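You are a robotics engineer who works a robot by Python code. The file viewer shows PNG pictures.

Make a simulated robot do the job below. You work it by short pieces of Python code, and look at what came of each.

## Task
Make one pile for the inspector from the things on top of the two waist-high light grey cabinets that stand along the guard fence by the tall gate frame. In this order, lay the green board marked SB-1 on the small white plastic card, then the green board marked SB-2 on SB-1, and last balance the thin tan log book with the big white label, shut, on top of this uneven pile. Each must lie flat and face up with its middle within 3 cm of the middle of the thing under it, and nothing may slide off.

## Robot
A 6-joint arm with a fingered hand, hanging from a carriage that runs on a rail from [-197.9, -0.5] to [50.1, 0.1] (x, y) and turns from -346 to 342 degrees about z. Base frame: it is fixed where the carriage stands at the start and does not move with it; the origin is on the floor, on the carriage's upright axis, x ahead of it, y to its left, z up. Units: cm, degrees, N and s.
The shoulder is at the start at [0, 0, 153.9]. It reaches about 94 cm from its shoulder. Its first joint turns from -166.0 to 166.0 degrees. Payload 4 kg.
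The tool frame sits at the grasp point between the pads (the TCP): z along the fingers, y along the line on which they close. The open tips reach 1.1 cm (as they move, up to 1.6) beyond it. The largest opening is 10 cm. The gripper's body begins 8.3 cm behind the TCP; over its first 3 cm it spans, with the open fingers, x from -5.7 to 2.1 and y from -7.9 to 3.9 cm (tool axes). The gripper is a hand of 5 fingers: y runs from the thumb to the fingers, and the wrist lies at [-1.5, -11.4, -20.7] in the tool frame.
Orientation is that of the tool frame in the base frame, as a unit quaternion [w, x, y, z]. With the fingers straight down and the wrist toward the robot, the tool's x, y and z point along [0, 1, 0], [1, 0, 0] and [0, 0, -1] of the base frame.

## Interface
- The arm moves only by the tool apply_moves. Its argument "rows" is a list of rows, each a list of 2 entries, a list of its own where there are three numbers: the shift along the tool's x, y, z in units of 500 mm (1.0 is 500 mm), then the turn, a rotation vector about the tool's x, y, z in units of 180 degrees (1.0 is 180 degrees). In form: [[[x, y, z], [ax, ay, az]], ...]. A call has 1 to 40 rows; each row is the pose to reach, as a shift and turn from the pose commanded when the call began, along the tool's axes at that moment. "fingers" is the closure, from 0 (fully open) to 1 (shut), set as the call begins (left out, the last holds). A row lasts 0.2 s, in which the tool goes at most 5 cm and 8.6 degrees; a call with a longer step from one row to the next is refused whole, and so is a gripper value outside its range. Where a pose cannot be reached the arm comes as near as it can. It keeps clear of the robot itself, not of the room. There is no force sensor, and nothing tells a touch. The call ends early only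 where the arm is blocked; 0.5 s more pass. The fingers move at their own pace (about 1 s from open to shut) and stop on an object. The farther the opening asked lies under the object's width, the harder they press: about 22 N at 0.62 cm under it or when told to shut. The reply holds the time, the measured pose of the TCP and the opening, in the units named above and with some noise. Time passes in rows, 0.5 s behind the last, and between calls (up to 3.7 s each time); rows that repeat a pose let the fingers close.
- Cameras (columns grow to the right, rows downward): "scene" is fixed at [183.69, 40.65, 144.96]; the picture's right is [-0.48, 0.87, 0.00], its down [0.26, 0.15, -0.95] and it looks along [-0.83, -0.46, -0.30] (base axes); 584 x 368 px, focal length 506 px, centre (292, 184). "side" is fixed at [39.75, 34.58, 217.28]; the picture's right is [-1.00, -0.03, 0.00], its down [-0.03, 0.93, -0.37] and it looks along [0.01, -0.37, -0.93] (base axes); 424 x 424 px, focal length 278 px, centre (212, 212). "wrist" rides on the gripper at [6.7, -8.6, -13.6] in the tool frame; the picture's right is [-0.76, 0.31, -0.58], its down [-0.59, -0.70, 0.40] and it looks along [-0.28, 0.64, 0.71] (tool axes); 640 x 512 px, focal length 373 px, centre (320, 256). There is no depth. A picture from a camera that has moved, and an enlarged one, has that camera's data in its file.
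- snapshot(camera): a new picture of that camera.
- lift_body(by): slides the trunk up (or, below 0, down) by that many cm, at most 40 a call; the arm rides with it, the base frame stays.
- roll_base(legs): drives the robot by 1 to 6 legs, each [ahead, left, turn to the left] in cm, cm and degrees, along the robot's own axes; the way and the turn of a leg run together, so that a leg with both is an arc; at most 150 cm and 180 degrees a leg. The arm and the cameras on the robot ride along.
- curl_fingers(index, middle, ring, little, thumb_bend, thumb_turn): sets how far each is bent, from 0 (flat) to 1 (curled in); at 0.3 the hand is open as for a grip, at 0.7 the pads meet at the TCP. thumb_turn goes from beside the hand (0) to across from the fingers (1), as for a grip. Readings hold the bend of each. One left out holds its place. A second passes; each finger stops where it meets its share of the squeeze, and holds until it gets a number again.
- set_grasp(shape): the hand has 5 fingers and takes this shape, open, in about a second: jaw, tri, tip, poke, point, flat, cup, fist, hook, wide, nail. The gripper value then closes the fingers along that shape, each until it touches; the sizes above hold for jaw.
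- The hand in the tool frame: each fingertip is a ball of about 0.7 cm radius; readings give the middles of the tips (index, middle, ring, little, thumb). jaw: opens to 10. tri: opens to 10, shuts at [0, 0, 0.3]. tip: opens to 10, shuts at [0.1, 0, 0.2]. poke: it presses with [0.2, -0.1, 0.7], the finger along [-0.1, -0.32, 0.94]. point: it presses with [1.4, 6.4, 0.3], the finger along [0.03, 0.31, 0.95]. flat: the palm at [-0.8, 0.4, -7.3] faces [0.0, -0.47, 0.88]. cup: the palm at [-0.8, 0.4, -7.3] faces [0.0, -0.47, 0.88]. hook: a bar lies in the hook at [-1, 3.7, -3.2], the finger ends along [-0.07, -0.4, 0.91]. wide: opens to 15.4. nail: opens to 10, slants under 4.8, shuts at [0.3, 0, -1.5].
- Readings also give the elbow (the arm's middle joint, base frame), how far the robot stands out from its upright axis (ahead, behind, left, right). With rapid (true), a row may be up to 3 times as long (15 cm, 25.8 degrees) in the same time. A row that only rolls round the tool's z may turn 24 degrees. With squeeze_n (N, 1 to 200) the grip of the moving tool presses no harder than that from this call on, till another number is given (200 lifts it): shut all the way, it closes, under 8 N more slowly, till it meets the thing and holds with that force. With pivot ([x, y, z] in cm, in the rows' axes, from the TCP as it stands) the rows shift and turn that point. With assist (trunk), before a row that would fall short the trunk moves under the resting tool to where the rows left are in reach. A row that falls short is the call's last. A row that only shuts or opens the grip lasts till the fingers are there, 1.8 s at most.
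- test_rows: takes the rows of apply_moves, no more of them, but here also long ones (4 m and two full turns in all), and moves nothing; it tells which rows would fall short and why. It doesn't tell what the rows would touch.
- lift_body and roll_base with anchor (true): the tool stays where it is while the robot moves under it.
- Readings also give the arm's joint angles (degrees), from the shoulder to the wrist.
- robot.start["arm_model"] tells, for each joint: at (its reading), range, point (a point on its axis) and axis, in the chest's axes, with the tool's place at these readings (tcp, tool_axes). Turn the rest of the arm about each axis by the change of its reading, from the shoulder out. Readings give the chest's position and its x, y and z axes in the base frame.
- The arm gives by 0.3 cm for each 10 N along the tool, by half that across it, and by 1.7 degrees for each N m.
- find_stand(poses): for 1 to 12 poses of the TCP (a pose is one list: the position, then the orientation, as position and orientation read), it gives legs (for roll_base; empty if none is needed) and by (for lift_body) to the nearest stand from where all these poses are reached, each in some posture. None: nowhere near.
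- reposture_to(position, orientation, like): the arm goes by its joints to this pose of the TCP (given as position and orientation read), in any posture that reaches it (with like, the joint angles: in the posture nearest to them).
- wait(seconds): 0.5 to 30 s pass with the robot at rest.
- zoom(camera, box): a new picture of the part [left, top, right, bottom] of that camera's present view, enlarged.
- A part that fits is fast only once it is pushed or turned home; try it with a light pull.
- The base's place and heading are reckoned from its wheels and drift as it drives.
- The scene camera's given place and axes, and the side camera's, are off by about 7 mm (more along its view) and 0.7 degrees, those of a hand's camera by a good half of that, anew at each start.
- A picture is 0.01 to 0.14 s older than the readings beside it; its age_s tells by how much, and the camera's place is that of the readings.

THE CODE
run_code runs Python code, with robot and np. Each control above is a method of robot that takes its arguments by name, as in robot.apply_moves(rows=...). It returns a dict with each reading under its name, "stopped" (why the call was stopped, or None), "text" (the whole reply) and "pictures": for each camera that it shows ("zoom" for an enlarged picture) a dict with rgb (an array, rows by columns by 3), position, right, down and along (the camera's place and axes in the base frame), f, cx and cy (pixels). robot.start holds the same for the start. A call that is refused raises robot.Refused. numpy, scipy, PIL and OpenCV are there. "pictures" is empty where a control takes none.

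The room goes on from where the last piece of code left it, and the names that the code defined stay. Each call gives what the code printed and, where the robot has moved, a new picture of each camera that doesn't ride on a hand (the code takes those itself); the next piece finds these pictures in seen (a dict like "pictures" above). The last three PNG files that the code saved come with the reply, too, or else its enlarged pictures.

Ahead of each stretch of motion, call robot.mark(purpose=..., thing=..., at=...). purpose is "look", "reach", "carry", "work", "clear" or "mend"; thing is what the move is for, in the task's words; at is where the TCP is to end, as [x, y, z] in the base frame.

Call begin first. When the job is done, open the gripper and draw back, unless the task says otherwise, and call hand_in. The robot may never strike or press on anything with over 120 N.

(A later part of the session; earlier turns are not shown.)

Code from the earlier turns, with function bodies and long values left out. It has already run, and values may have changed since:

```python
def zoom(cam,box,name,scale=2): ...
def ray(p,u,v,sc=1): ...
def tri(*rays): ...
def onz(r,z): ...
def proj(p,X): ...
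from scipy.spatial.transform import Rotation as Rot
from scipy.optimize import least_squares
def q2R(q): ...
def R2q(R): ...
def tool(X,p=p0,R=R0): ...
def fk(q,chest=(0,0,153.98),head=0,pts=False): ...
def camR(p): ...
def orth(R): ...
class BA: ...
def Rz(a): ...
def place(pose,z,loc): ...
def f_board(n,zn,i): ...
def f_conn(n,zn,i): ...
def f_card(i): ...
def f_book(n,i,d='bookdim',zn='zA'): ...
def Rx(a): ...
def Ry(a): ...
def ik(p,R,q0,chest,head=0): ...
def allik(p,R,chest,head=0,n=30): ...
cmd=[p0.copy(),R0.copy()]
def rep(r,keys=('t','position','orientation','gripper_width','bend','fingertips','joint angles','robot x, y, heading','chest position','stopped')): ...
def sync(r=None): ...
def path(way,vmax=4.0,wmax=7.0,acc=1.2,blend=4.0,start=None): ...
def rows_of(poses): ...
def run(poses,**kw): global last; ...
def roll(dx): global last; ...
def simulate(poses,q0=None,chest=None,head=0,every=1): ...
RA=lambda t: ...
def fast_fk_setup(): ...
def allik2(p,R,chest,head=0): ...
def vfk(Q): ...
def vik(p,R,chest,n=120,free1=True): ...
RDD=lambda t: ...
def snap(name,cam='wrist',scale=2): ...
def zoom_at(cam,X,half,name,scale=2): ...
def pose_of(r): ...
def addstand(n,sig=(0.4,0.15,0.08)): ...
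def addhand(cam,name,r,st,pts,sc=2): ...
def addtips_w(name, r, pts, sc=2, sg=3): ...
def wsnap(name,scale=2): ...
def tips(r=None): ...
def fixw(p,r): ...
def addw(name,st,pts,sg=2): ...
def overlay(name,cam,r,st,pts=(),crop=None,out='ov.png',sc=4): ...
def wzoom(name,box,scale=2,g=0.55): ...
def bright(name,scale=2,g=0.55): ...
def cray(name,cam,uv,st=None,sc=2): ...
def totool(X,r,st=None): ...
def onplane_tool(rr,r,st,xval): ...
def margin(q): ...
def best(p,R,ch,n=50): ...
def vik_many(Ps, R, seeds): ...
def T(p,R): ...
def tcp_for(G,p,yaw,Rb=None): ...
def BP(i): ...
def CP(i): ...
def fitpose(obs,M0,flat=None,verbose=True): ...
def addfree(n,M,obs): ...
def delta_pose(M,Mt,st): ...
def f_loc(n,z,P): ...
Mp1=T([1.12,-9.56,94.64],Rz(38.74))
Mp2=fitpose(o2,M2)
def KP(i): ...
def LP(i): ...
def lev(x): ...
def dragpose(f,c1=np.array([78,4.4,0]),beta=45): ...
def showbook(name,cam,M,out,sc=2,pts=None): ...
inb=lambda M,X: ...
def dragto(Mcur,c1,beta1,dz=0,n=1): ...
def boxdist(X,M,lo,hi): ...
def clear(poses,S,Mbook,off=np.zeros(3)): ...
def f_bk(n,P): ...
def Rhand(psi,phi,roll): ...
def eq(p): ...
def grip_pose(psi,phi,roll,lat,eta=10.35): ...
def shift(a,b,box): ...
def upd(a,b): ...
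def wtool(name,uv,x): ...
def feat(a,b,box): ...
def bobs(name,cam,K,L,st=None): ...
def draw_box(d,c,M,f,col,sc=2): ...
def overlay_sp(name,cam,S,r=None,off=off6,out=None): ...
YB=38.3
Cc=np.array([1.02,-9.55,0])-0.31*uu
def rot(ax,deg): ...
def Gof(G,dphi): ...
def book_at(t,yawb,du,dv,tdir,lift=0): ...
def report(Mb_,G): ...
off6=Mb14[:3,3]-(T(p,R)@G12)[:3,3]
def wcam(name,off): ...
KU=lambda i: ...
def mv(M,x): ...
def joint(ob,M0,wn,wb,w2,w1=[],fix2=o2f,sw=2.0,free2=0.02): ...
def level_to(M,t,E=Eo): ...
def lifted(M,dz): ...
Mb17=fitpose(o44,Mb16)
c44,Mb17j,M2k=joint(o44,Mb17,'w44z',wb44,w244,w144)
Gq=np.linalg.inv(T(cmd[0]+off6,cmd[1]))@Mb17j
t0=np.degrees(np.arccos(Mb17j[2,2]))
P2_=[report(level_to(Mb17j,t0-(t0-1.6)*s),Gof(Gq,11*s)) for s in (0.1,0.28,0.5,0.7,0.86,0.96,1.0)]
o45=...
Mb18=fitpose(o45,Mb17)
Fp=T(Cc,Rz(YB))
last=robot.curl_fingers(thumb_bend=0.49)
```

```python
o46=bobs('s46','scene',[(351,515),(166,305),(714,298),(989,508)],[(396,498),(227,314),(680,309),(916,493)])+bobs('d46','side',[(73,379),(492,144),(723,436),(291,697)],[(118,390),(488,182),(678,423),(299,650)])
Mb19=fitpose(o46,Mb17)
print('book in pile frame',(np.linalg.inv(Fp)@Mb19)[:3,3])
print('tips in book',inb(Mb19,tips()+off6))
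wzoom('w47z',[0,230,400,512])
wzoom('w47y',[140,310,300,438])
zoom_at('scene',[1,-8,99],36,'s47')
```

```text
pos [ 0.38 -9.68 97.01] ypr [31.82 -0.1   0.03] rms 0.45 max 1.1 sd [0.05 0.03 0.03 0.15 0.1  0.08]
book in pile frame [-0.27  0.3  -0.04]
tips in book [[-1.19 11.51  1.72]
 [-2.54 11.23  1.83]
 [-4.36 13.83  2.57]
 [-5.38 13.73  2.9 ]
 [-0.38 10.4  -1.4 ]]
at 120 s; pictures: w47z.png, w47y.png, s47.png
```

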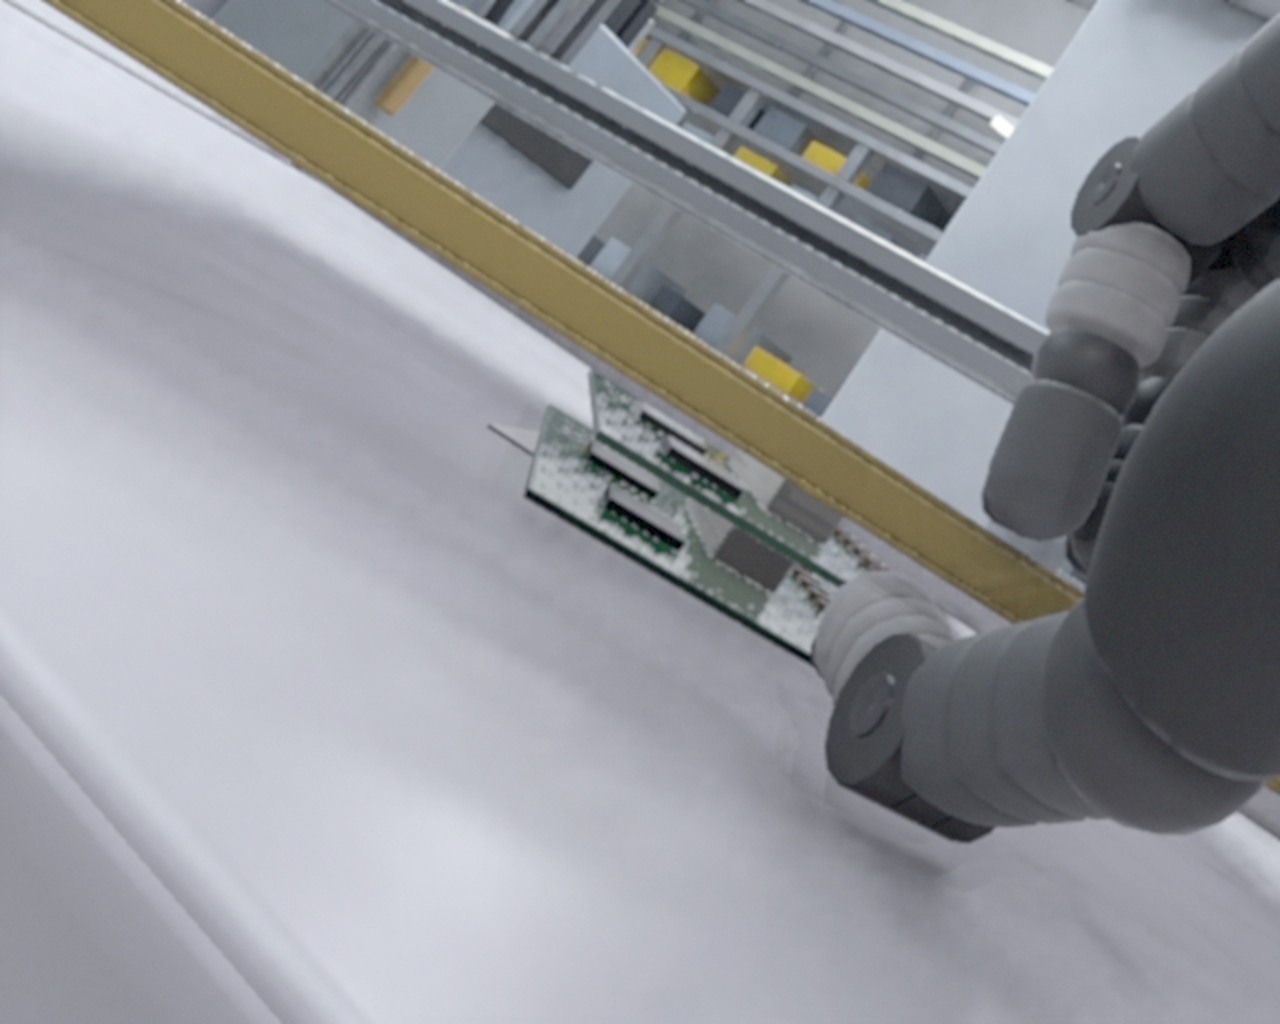

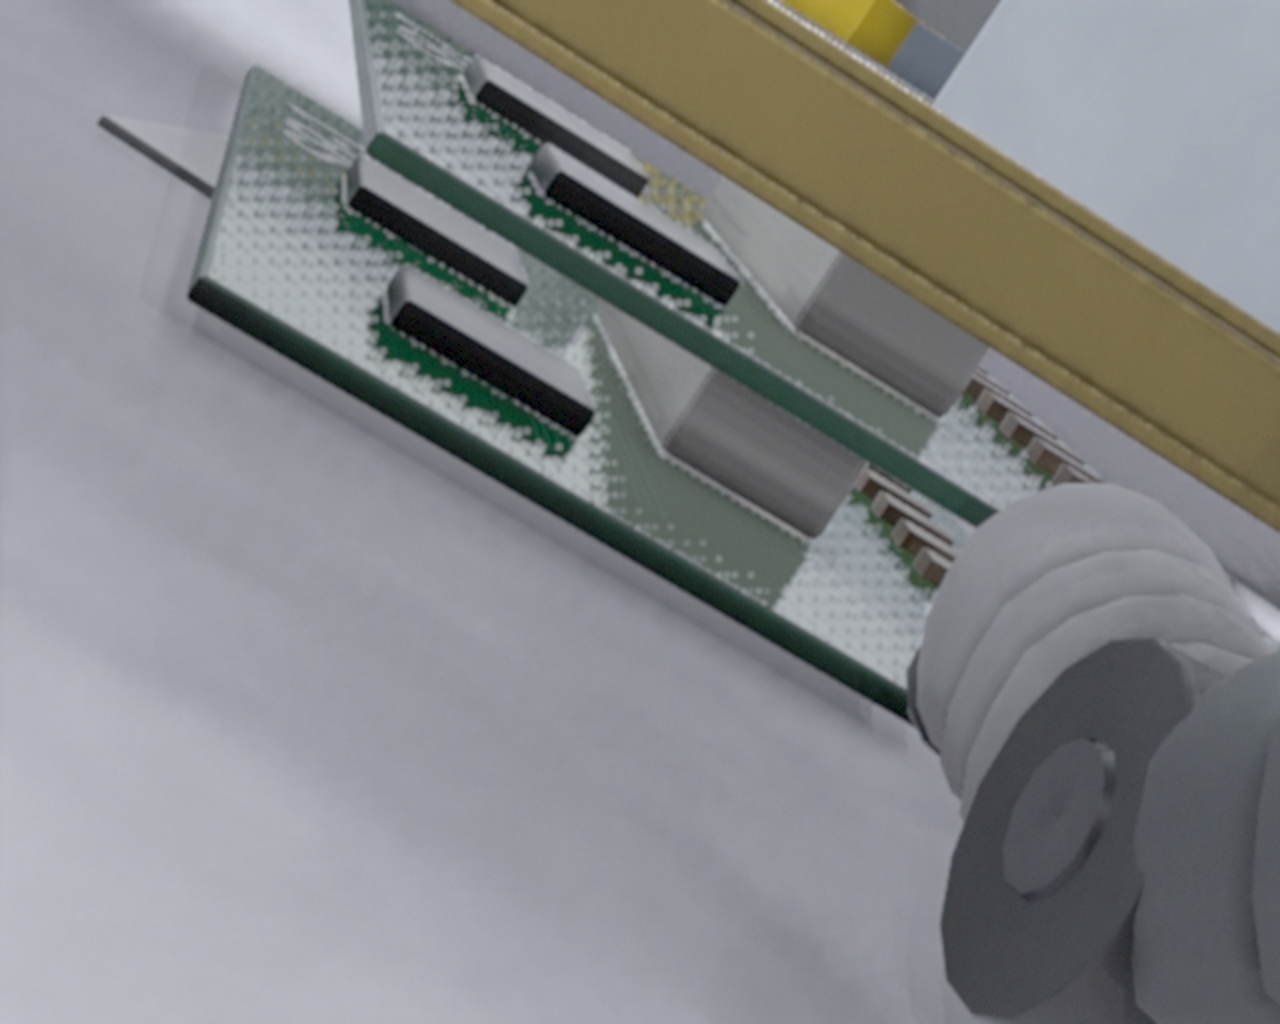

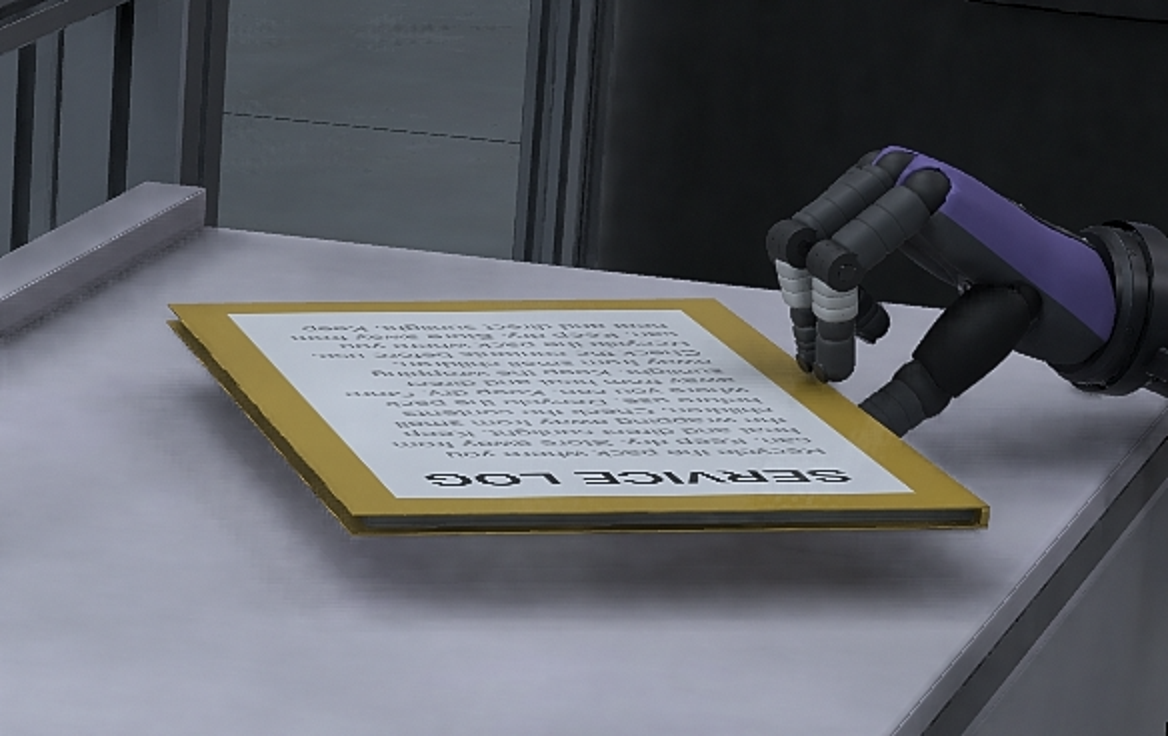

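```python
back=Rz(41.4)@[0,1.,0]
p0,R0=cmd[0].copy(),cmd[1].copy()
pe=np.array([-17.,1.,113.])
robot.mark(purpose='clear',thing='thin tan log book',at=list(pe))
Pr=path([(p0+3.0*back+[0,0,0.25],R0),(p0+5.0*back+[-0.7,0,3.5],R0)],vmax=2.0,wmax=4,acc=0.7,blend=1.0)
SPr=[[0.39,-1.74,-2.31,.7],[-0.98,-1.59,-2.31,.7],[0.1,-4.0,0.2,.8],[0.1,-4.9,-1.75,1.0]]
clear(Pr,SPr,Mb19,off6)
Pr2=path([(pe,Rhand(46,30,0))],vmax=3.5,wmax=4,acc=1.2,start=Pr[-1])
simulate(Pr+Pr2,head=0,every=3)
```

```text
0 [-5.5  -3.16 99.13] book 0.5 (1) cab 0.0 (3)
1 [-6.38 -2.16 99.24] book 0.9 (2) cab 0.1 (3)
2 [ -7.48  -1.08 100.04] book 1.8 (2) cab 0.9 (3)
3 [ -8.34  -0.44 101.41] book 2.7 (2) cab 2.3 (3)
4 [ -8.86  -0.05 102.26] book 3.4 (2) cab 3.2 (3)
5 [ -9.06   0.1  102.58] book 3.7 (2) cab 3.5 (3)
0 [-5.5  -3.16 99.13] [-24.  36.  57.  72.  10.  -1.] e0.00 elbow [-50.  10. 101.] j4 [-27.  20.  98.] j5 [-22.  14.  98.]
3 [ -8.34  -0.44 101.41] [-28.  33.  68.  75.   8.  -9.] e0.00 elbow [-52.  10.  99.] j4 [-30.  22. 100.] j5 [-25.  16. 100.]
6 [ -9.64   0.16 103.34] [-29.  31.  75.  76.   6. -15.] e0.00 elbow [-54.  11.  99.] j4 [-32.  23. 102.] j5 [-26.  17. 103.]
9 [-14.21   0.68 109.33] [-32.  26.  99.  75.  -0. -34.] e0.00 elbow [-56.  10.  97.] j4 [-37.  22. 108.] j5 [-32.  17. 109.]
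12 [-17.   1. 113.] [-34.  26. 110.  77.  -3. -45.] e0.00 elbow [-57.  11.  97.] j4 [-40.  22. 112.] j5 [-35.  16. 113.]
at 120 s; pictures: none, as the robot has not moved
```

```python
pe=np.array([-13.,2.,113.])
robot.mark(purpose='clear',thing='thin tan log book',at=list(pe))
Pr=path([(p0+2.6*back+[0,0,0.7],R0),(p0+5.5*back+[-0.7,0,4.5],R0)],vmax=2.0,wmax=4,acc=0.7,blend=1.0)
clear(Pr,SPr,Mb19,off6)
run(Pr)
Pr2=path([(pe,Rhand(46,30,0))],vmax=3.0,wmax=4,acc=1.0)
run(Pr2,fingers=0.0);print(last['text'])
zoom_at('scene',[0,-8,99],36,'s48')
zoom_at('side',[-1,-8,99],54,'d48')
wsnap('w48')
```

```text
0 [-5.42 -3.24 99.23] book 0.6 (2) cab 0.1 (3)
1 [-6.16 -2.4  99.53] book 0.5 (2) cab 0.4 (3)
2 [ -7.12  -1.42 100.3 ] book 1.3 (2) cab 1.2 (3)
3 [ -7.97  -0.71 101.51] book 2.3 (2) cab 2.4 (3)
4 [ -8.74  -0.07 102.63] book 3.5 (2) cab 3.5 (3)
5 [ -9.21   0.32 103.32] book 4.2 (2) cab 4.2 (3)
6 [ -9.39   0.47 103.58] book 4.5 (2) cab 4.5 (3)
rows 7 err [-0.03  0.25 -0.01] [ 0.05  0.05 -0.33] stopped None
rows 6 err [0.09 0.34 0.03] [ 0.12  0.05 -0.35] stopped None
t: 123.1
position: [-12.91, 2.34, 113.03]
orientation: [0.46, 0.799, 0.336, 0.194]
gripper_width: 15.29
shape: wide
bend: [0.1, 0.13, 0.1, 0.0, 0.0, 1.0]
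fingertips: [[0.71, 8.28, -2.04], [-1.12, 8.4, -1.63], [-2.77, 8.42, -1.99], [-4.73, 7.69, -4.29], [-0.02, -8.49, -1.31]]
joint angles: [-32.4, 30.8, 0.0, 100.0, 75.6, -3.3, -39.5]
elbow: [-54.11, 11.88, 98.73]
joints allow a turn about the tool's z of: [10.0, -80.0]
trunk travel left (down, up): [-23.8, 36.2]
robot x, y, heading: [-72.67, -0.16, -0.1]
stands out: [63.2, 9.8, 29.8, 11.0]
chest position: [-72.97, -0.25, 128.69]
chest axes: [[1.0, 0.0024, 0.0001], [-0.0024, 1.0, 0.0002], [-0.0001, -0.0002, 1.0]]
at 123 s; pictures: scene, side, s48.png, d48.png, w48.png
```

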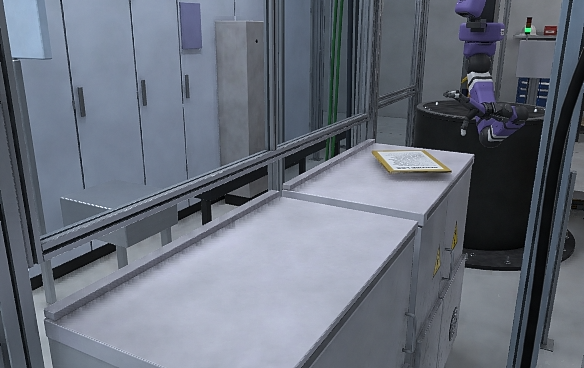

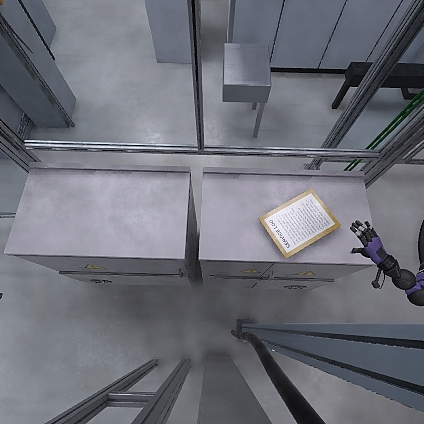

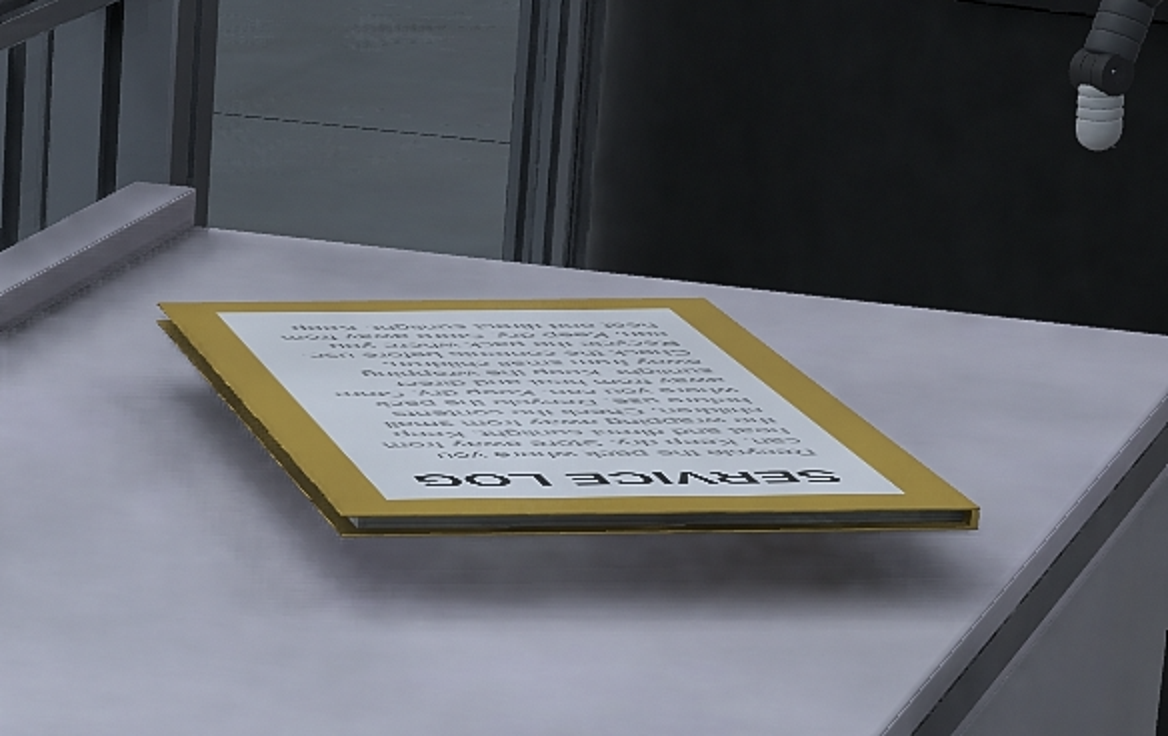

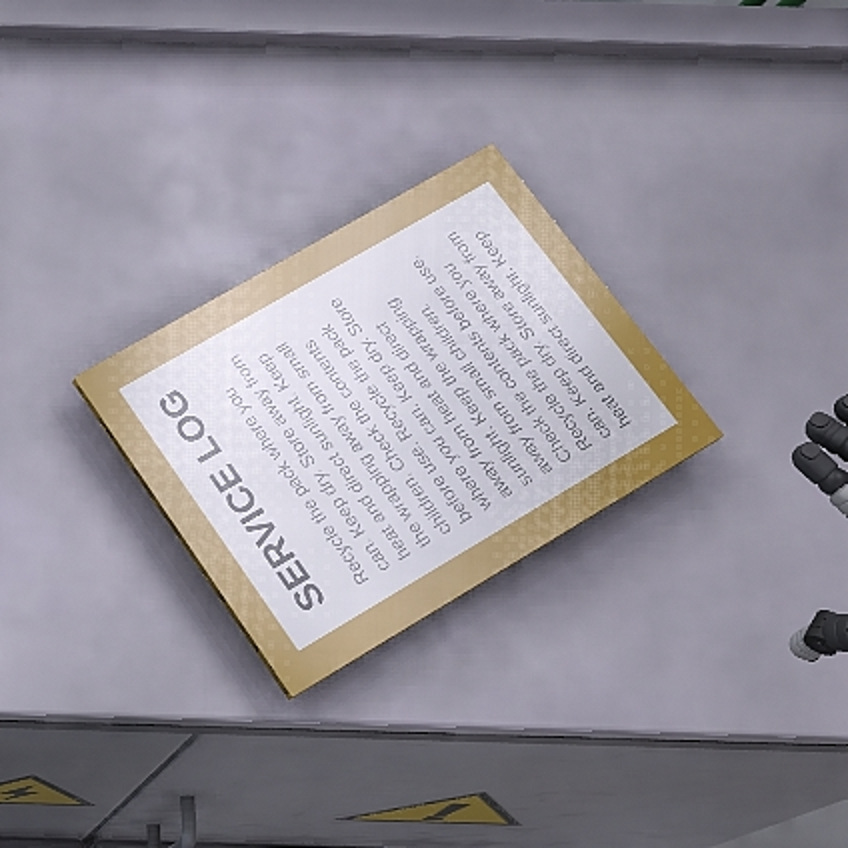

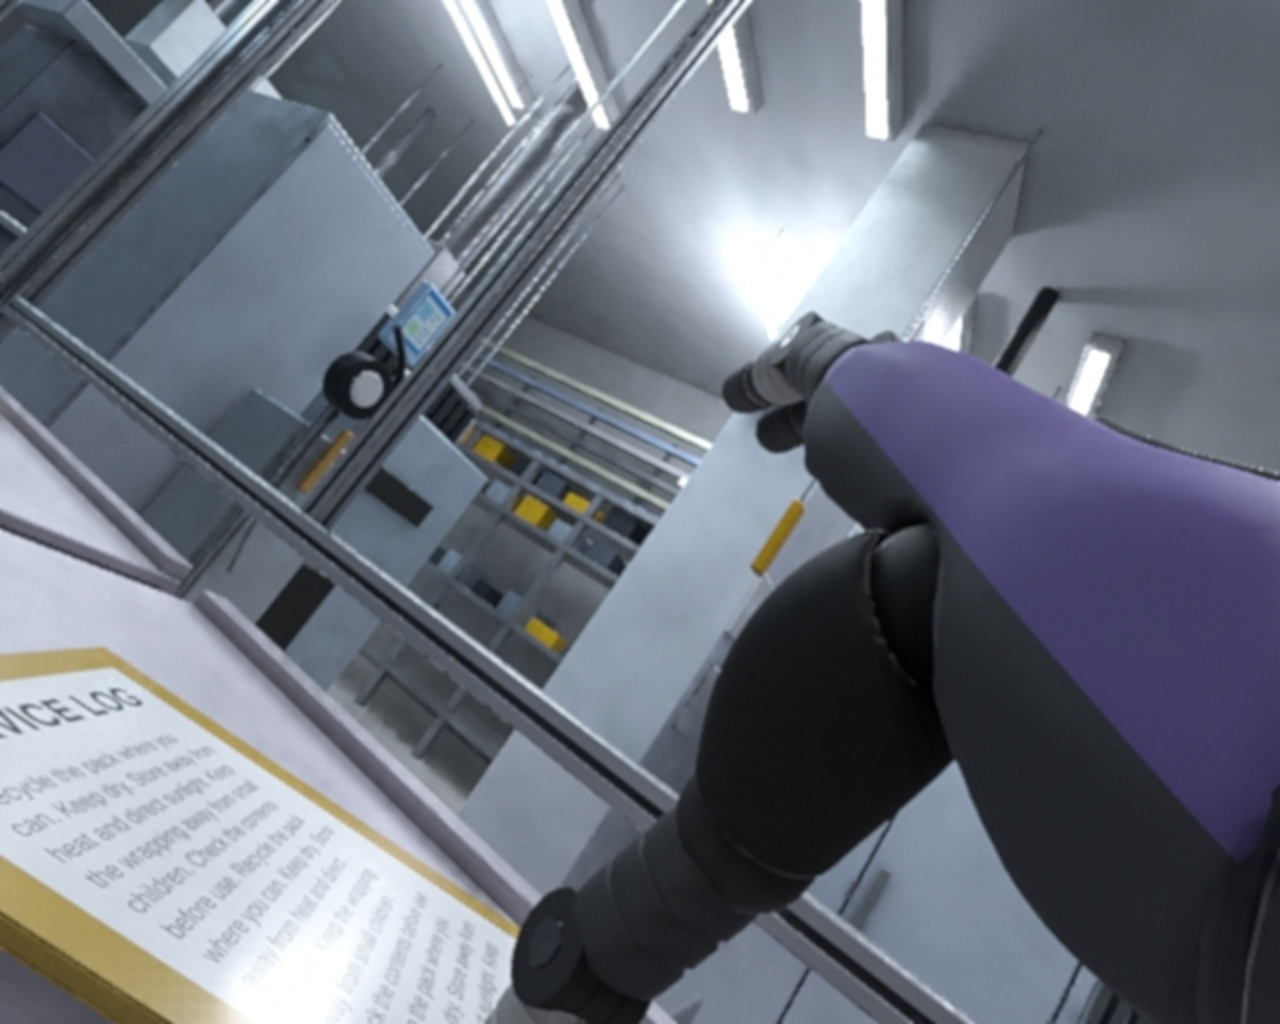

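```python
o48=bobs('s48','scene',[(340,516),(157,304),(705,297),(979,509)],[(386,499),(217,313),(671,308),(905,493)])+bobs('d48','side',[(73,379),(492,144),(723,436),(291,697)],[(118,390),(488,182),(678,423),(299,650)])
Mb20=fitpose(o48,Mb19)
print('picture shift since release',shift('d46','d48',(60,150,200,300)))
# boards from the wrist close-up after release: camera from SB-1, then SB-2
c0=wcam('w47y',off6);CB=lambda i:CP(i)-[0,0,1.04]
w1=[((255,65),BP(0)),((200,277),BP(3)),((595,313),CB(0)),((662,452),CB(3)),((812,542),CB(2))]
w2=[((376,133),BP(3)),((700,218),CB(0)),((796,329),CB(3)),((941,416),CB(2))]
def res(x):
    c=dict(c0);Rr=Rot.from_rotvec(np.radians(x[3:6])).as_matrix();c['position']=c0['position']+x[:3]
    for k in('right','down','along'):c[k]=Rr@c0[k]
    M2=mv(Mp2,np.r_[x[6:8],0,0,0,x[8]]);f=lambda M,P_:proj(c,M[:3,:3]@P_+M[:3,3])*2
    return np.concatenate([(x[:3]-[-.5,.2,-.15])/.2,(x[3:6]-[-.1,.5,.4])/.4]+[(f(Mp1,P_)-u)/4 for u,P_ in w1]+[(f(M2,P_)-u)/4 for u,P_ in w2])
o=least_squares(res,np.zeros(9));M2e=mv(Mp2,np.r_[o.x[6:8],0,0,0,o.x[8]])
print('rms',np.sqrt((o.fun**2).mean()).round(2),'SB-2',M2e[:3,3],'turned',o.x[8].round(1))
print('SB-1 to card %.2f, SB-2 to SB-1 %.2f, book to SB-2 %.2f'%(np.linalg.norm(Mp1[:2,3]-[1.15,-9.55]),np.linalg.norm((M2e-Mp1)[:2,3]),np.linalg.norm((Mb20-M2e)[:2,3])))
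print('book middle in SB-1, SB-2 frames',inb(Mp1,Mb20[None,:3,3]),inb(M2e,Mb20[None,:3,3]))
```

```text
pos [ 0.38 -9.67 97.02] ypr [31.76  0.02  0.08] rms 0.43 max 1.1 sd [0.05 0.03 0.03 0.15 0.1  0.08]
picture shift since release (array([-0.11,  0.2 ]), np.float32(1.0))
rms 0.37 SB-2 [ 0.86 -9.76 95.86] turned 0.8
SB-1 to card 0.03, SB-2 to SB-1 0.32, book to SB-2 0.48
book middle in SB-1, SB-2 frames [[-0.64  0.38  2.38]] [[-0.32  0.37  1.16]]
at 123 s; pictures: none, as the robot has not moved
```

Request:
hand_in()

```text
Handed in.
```

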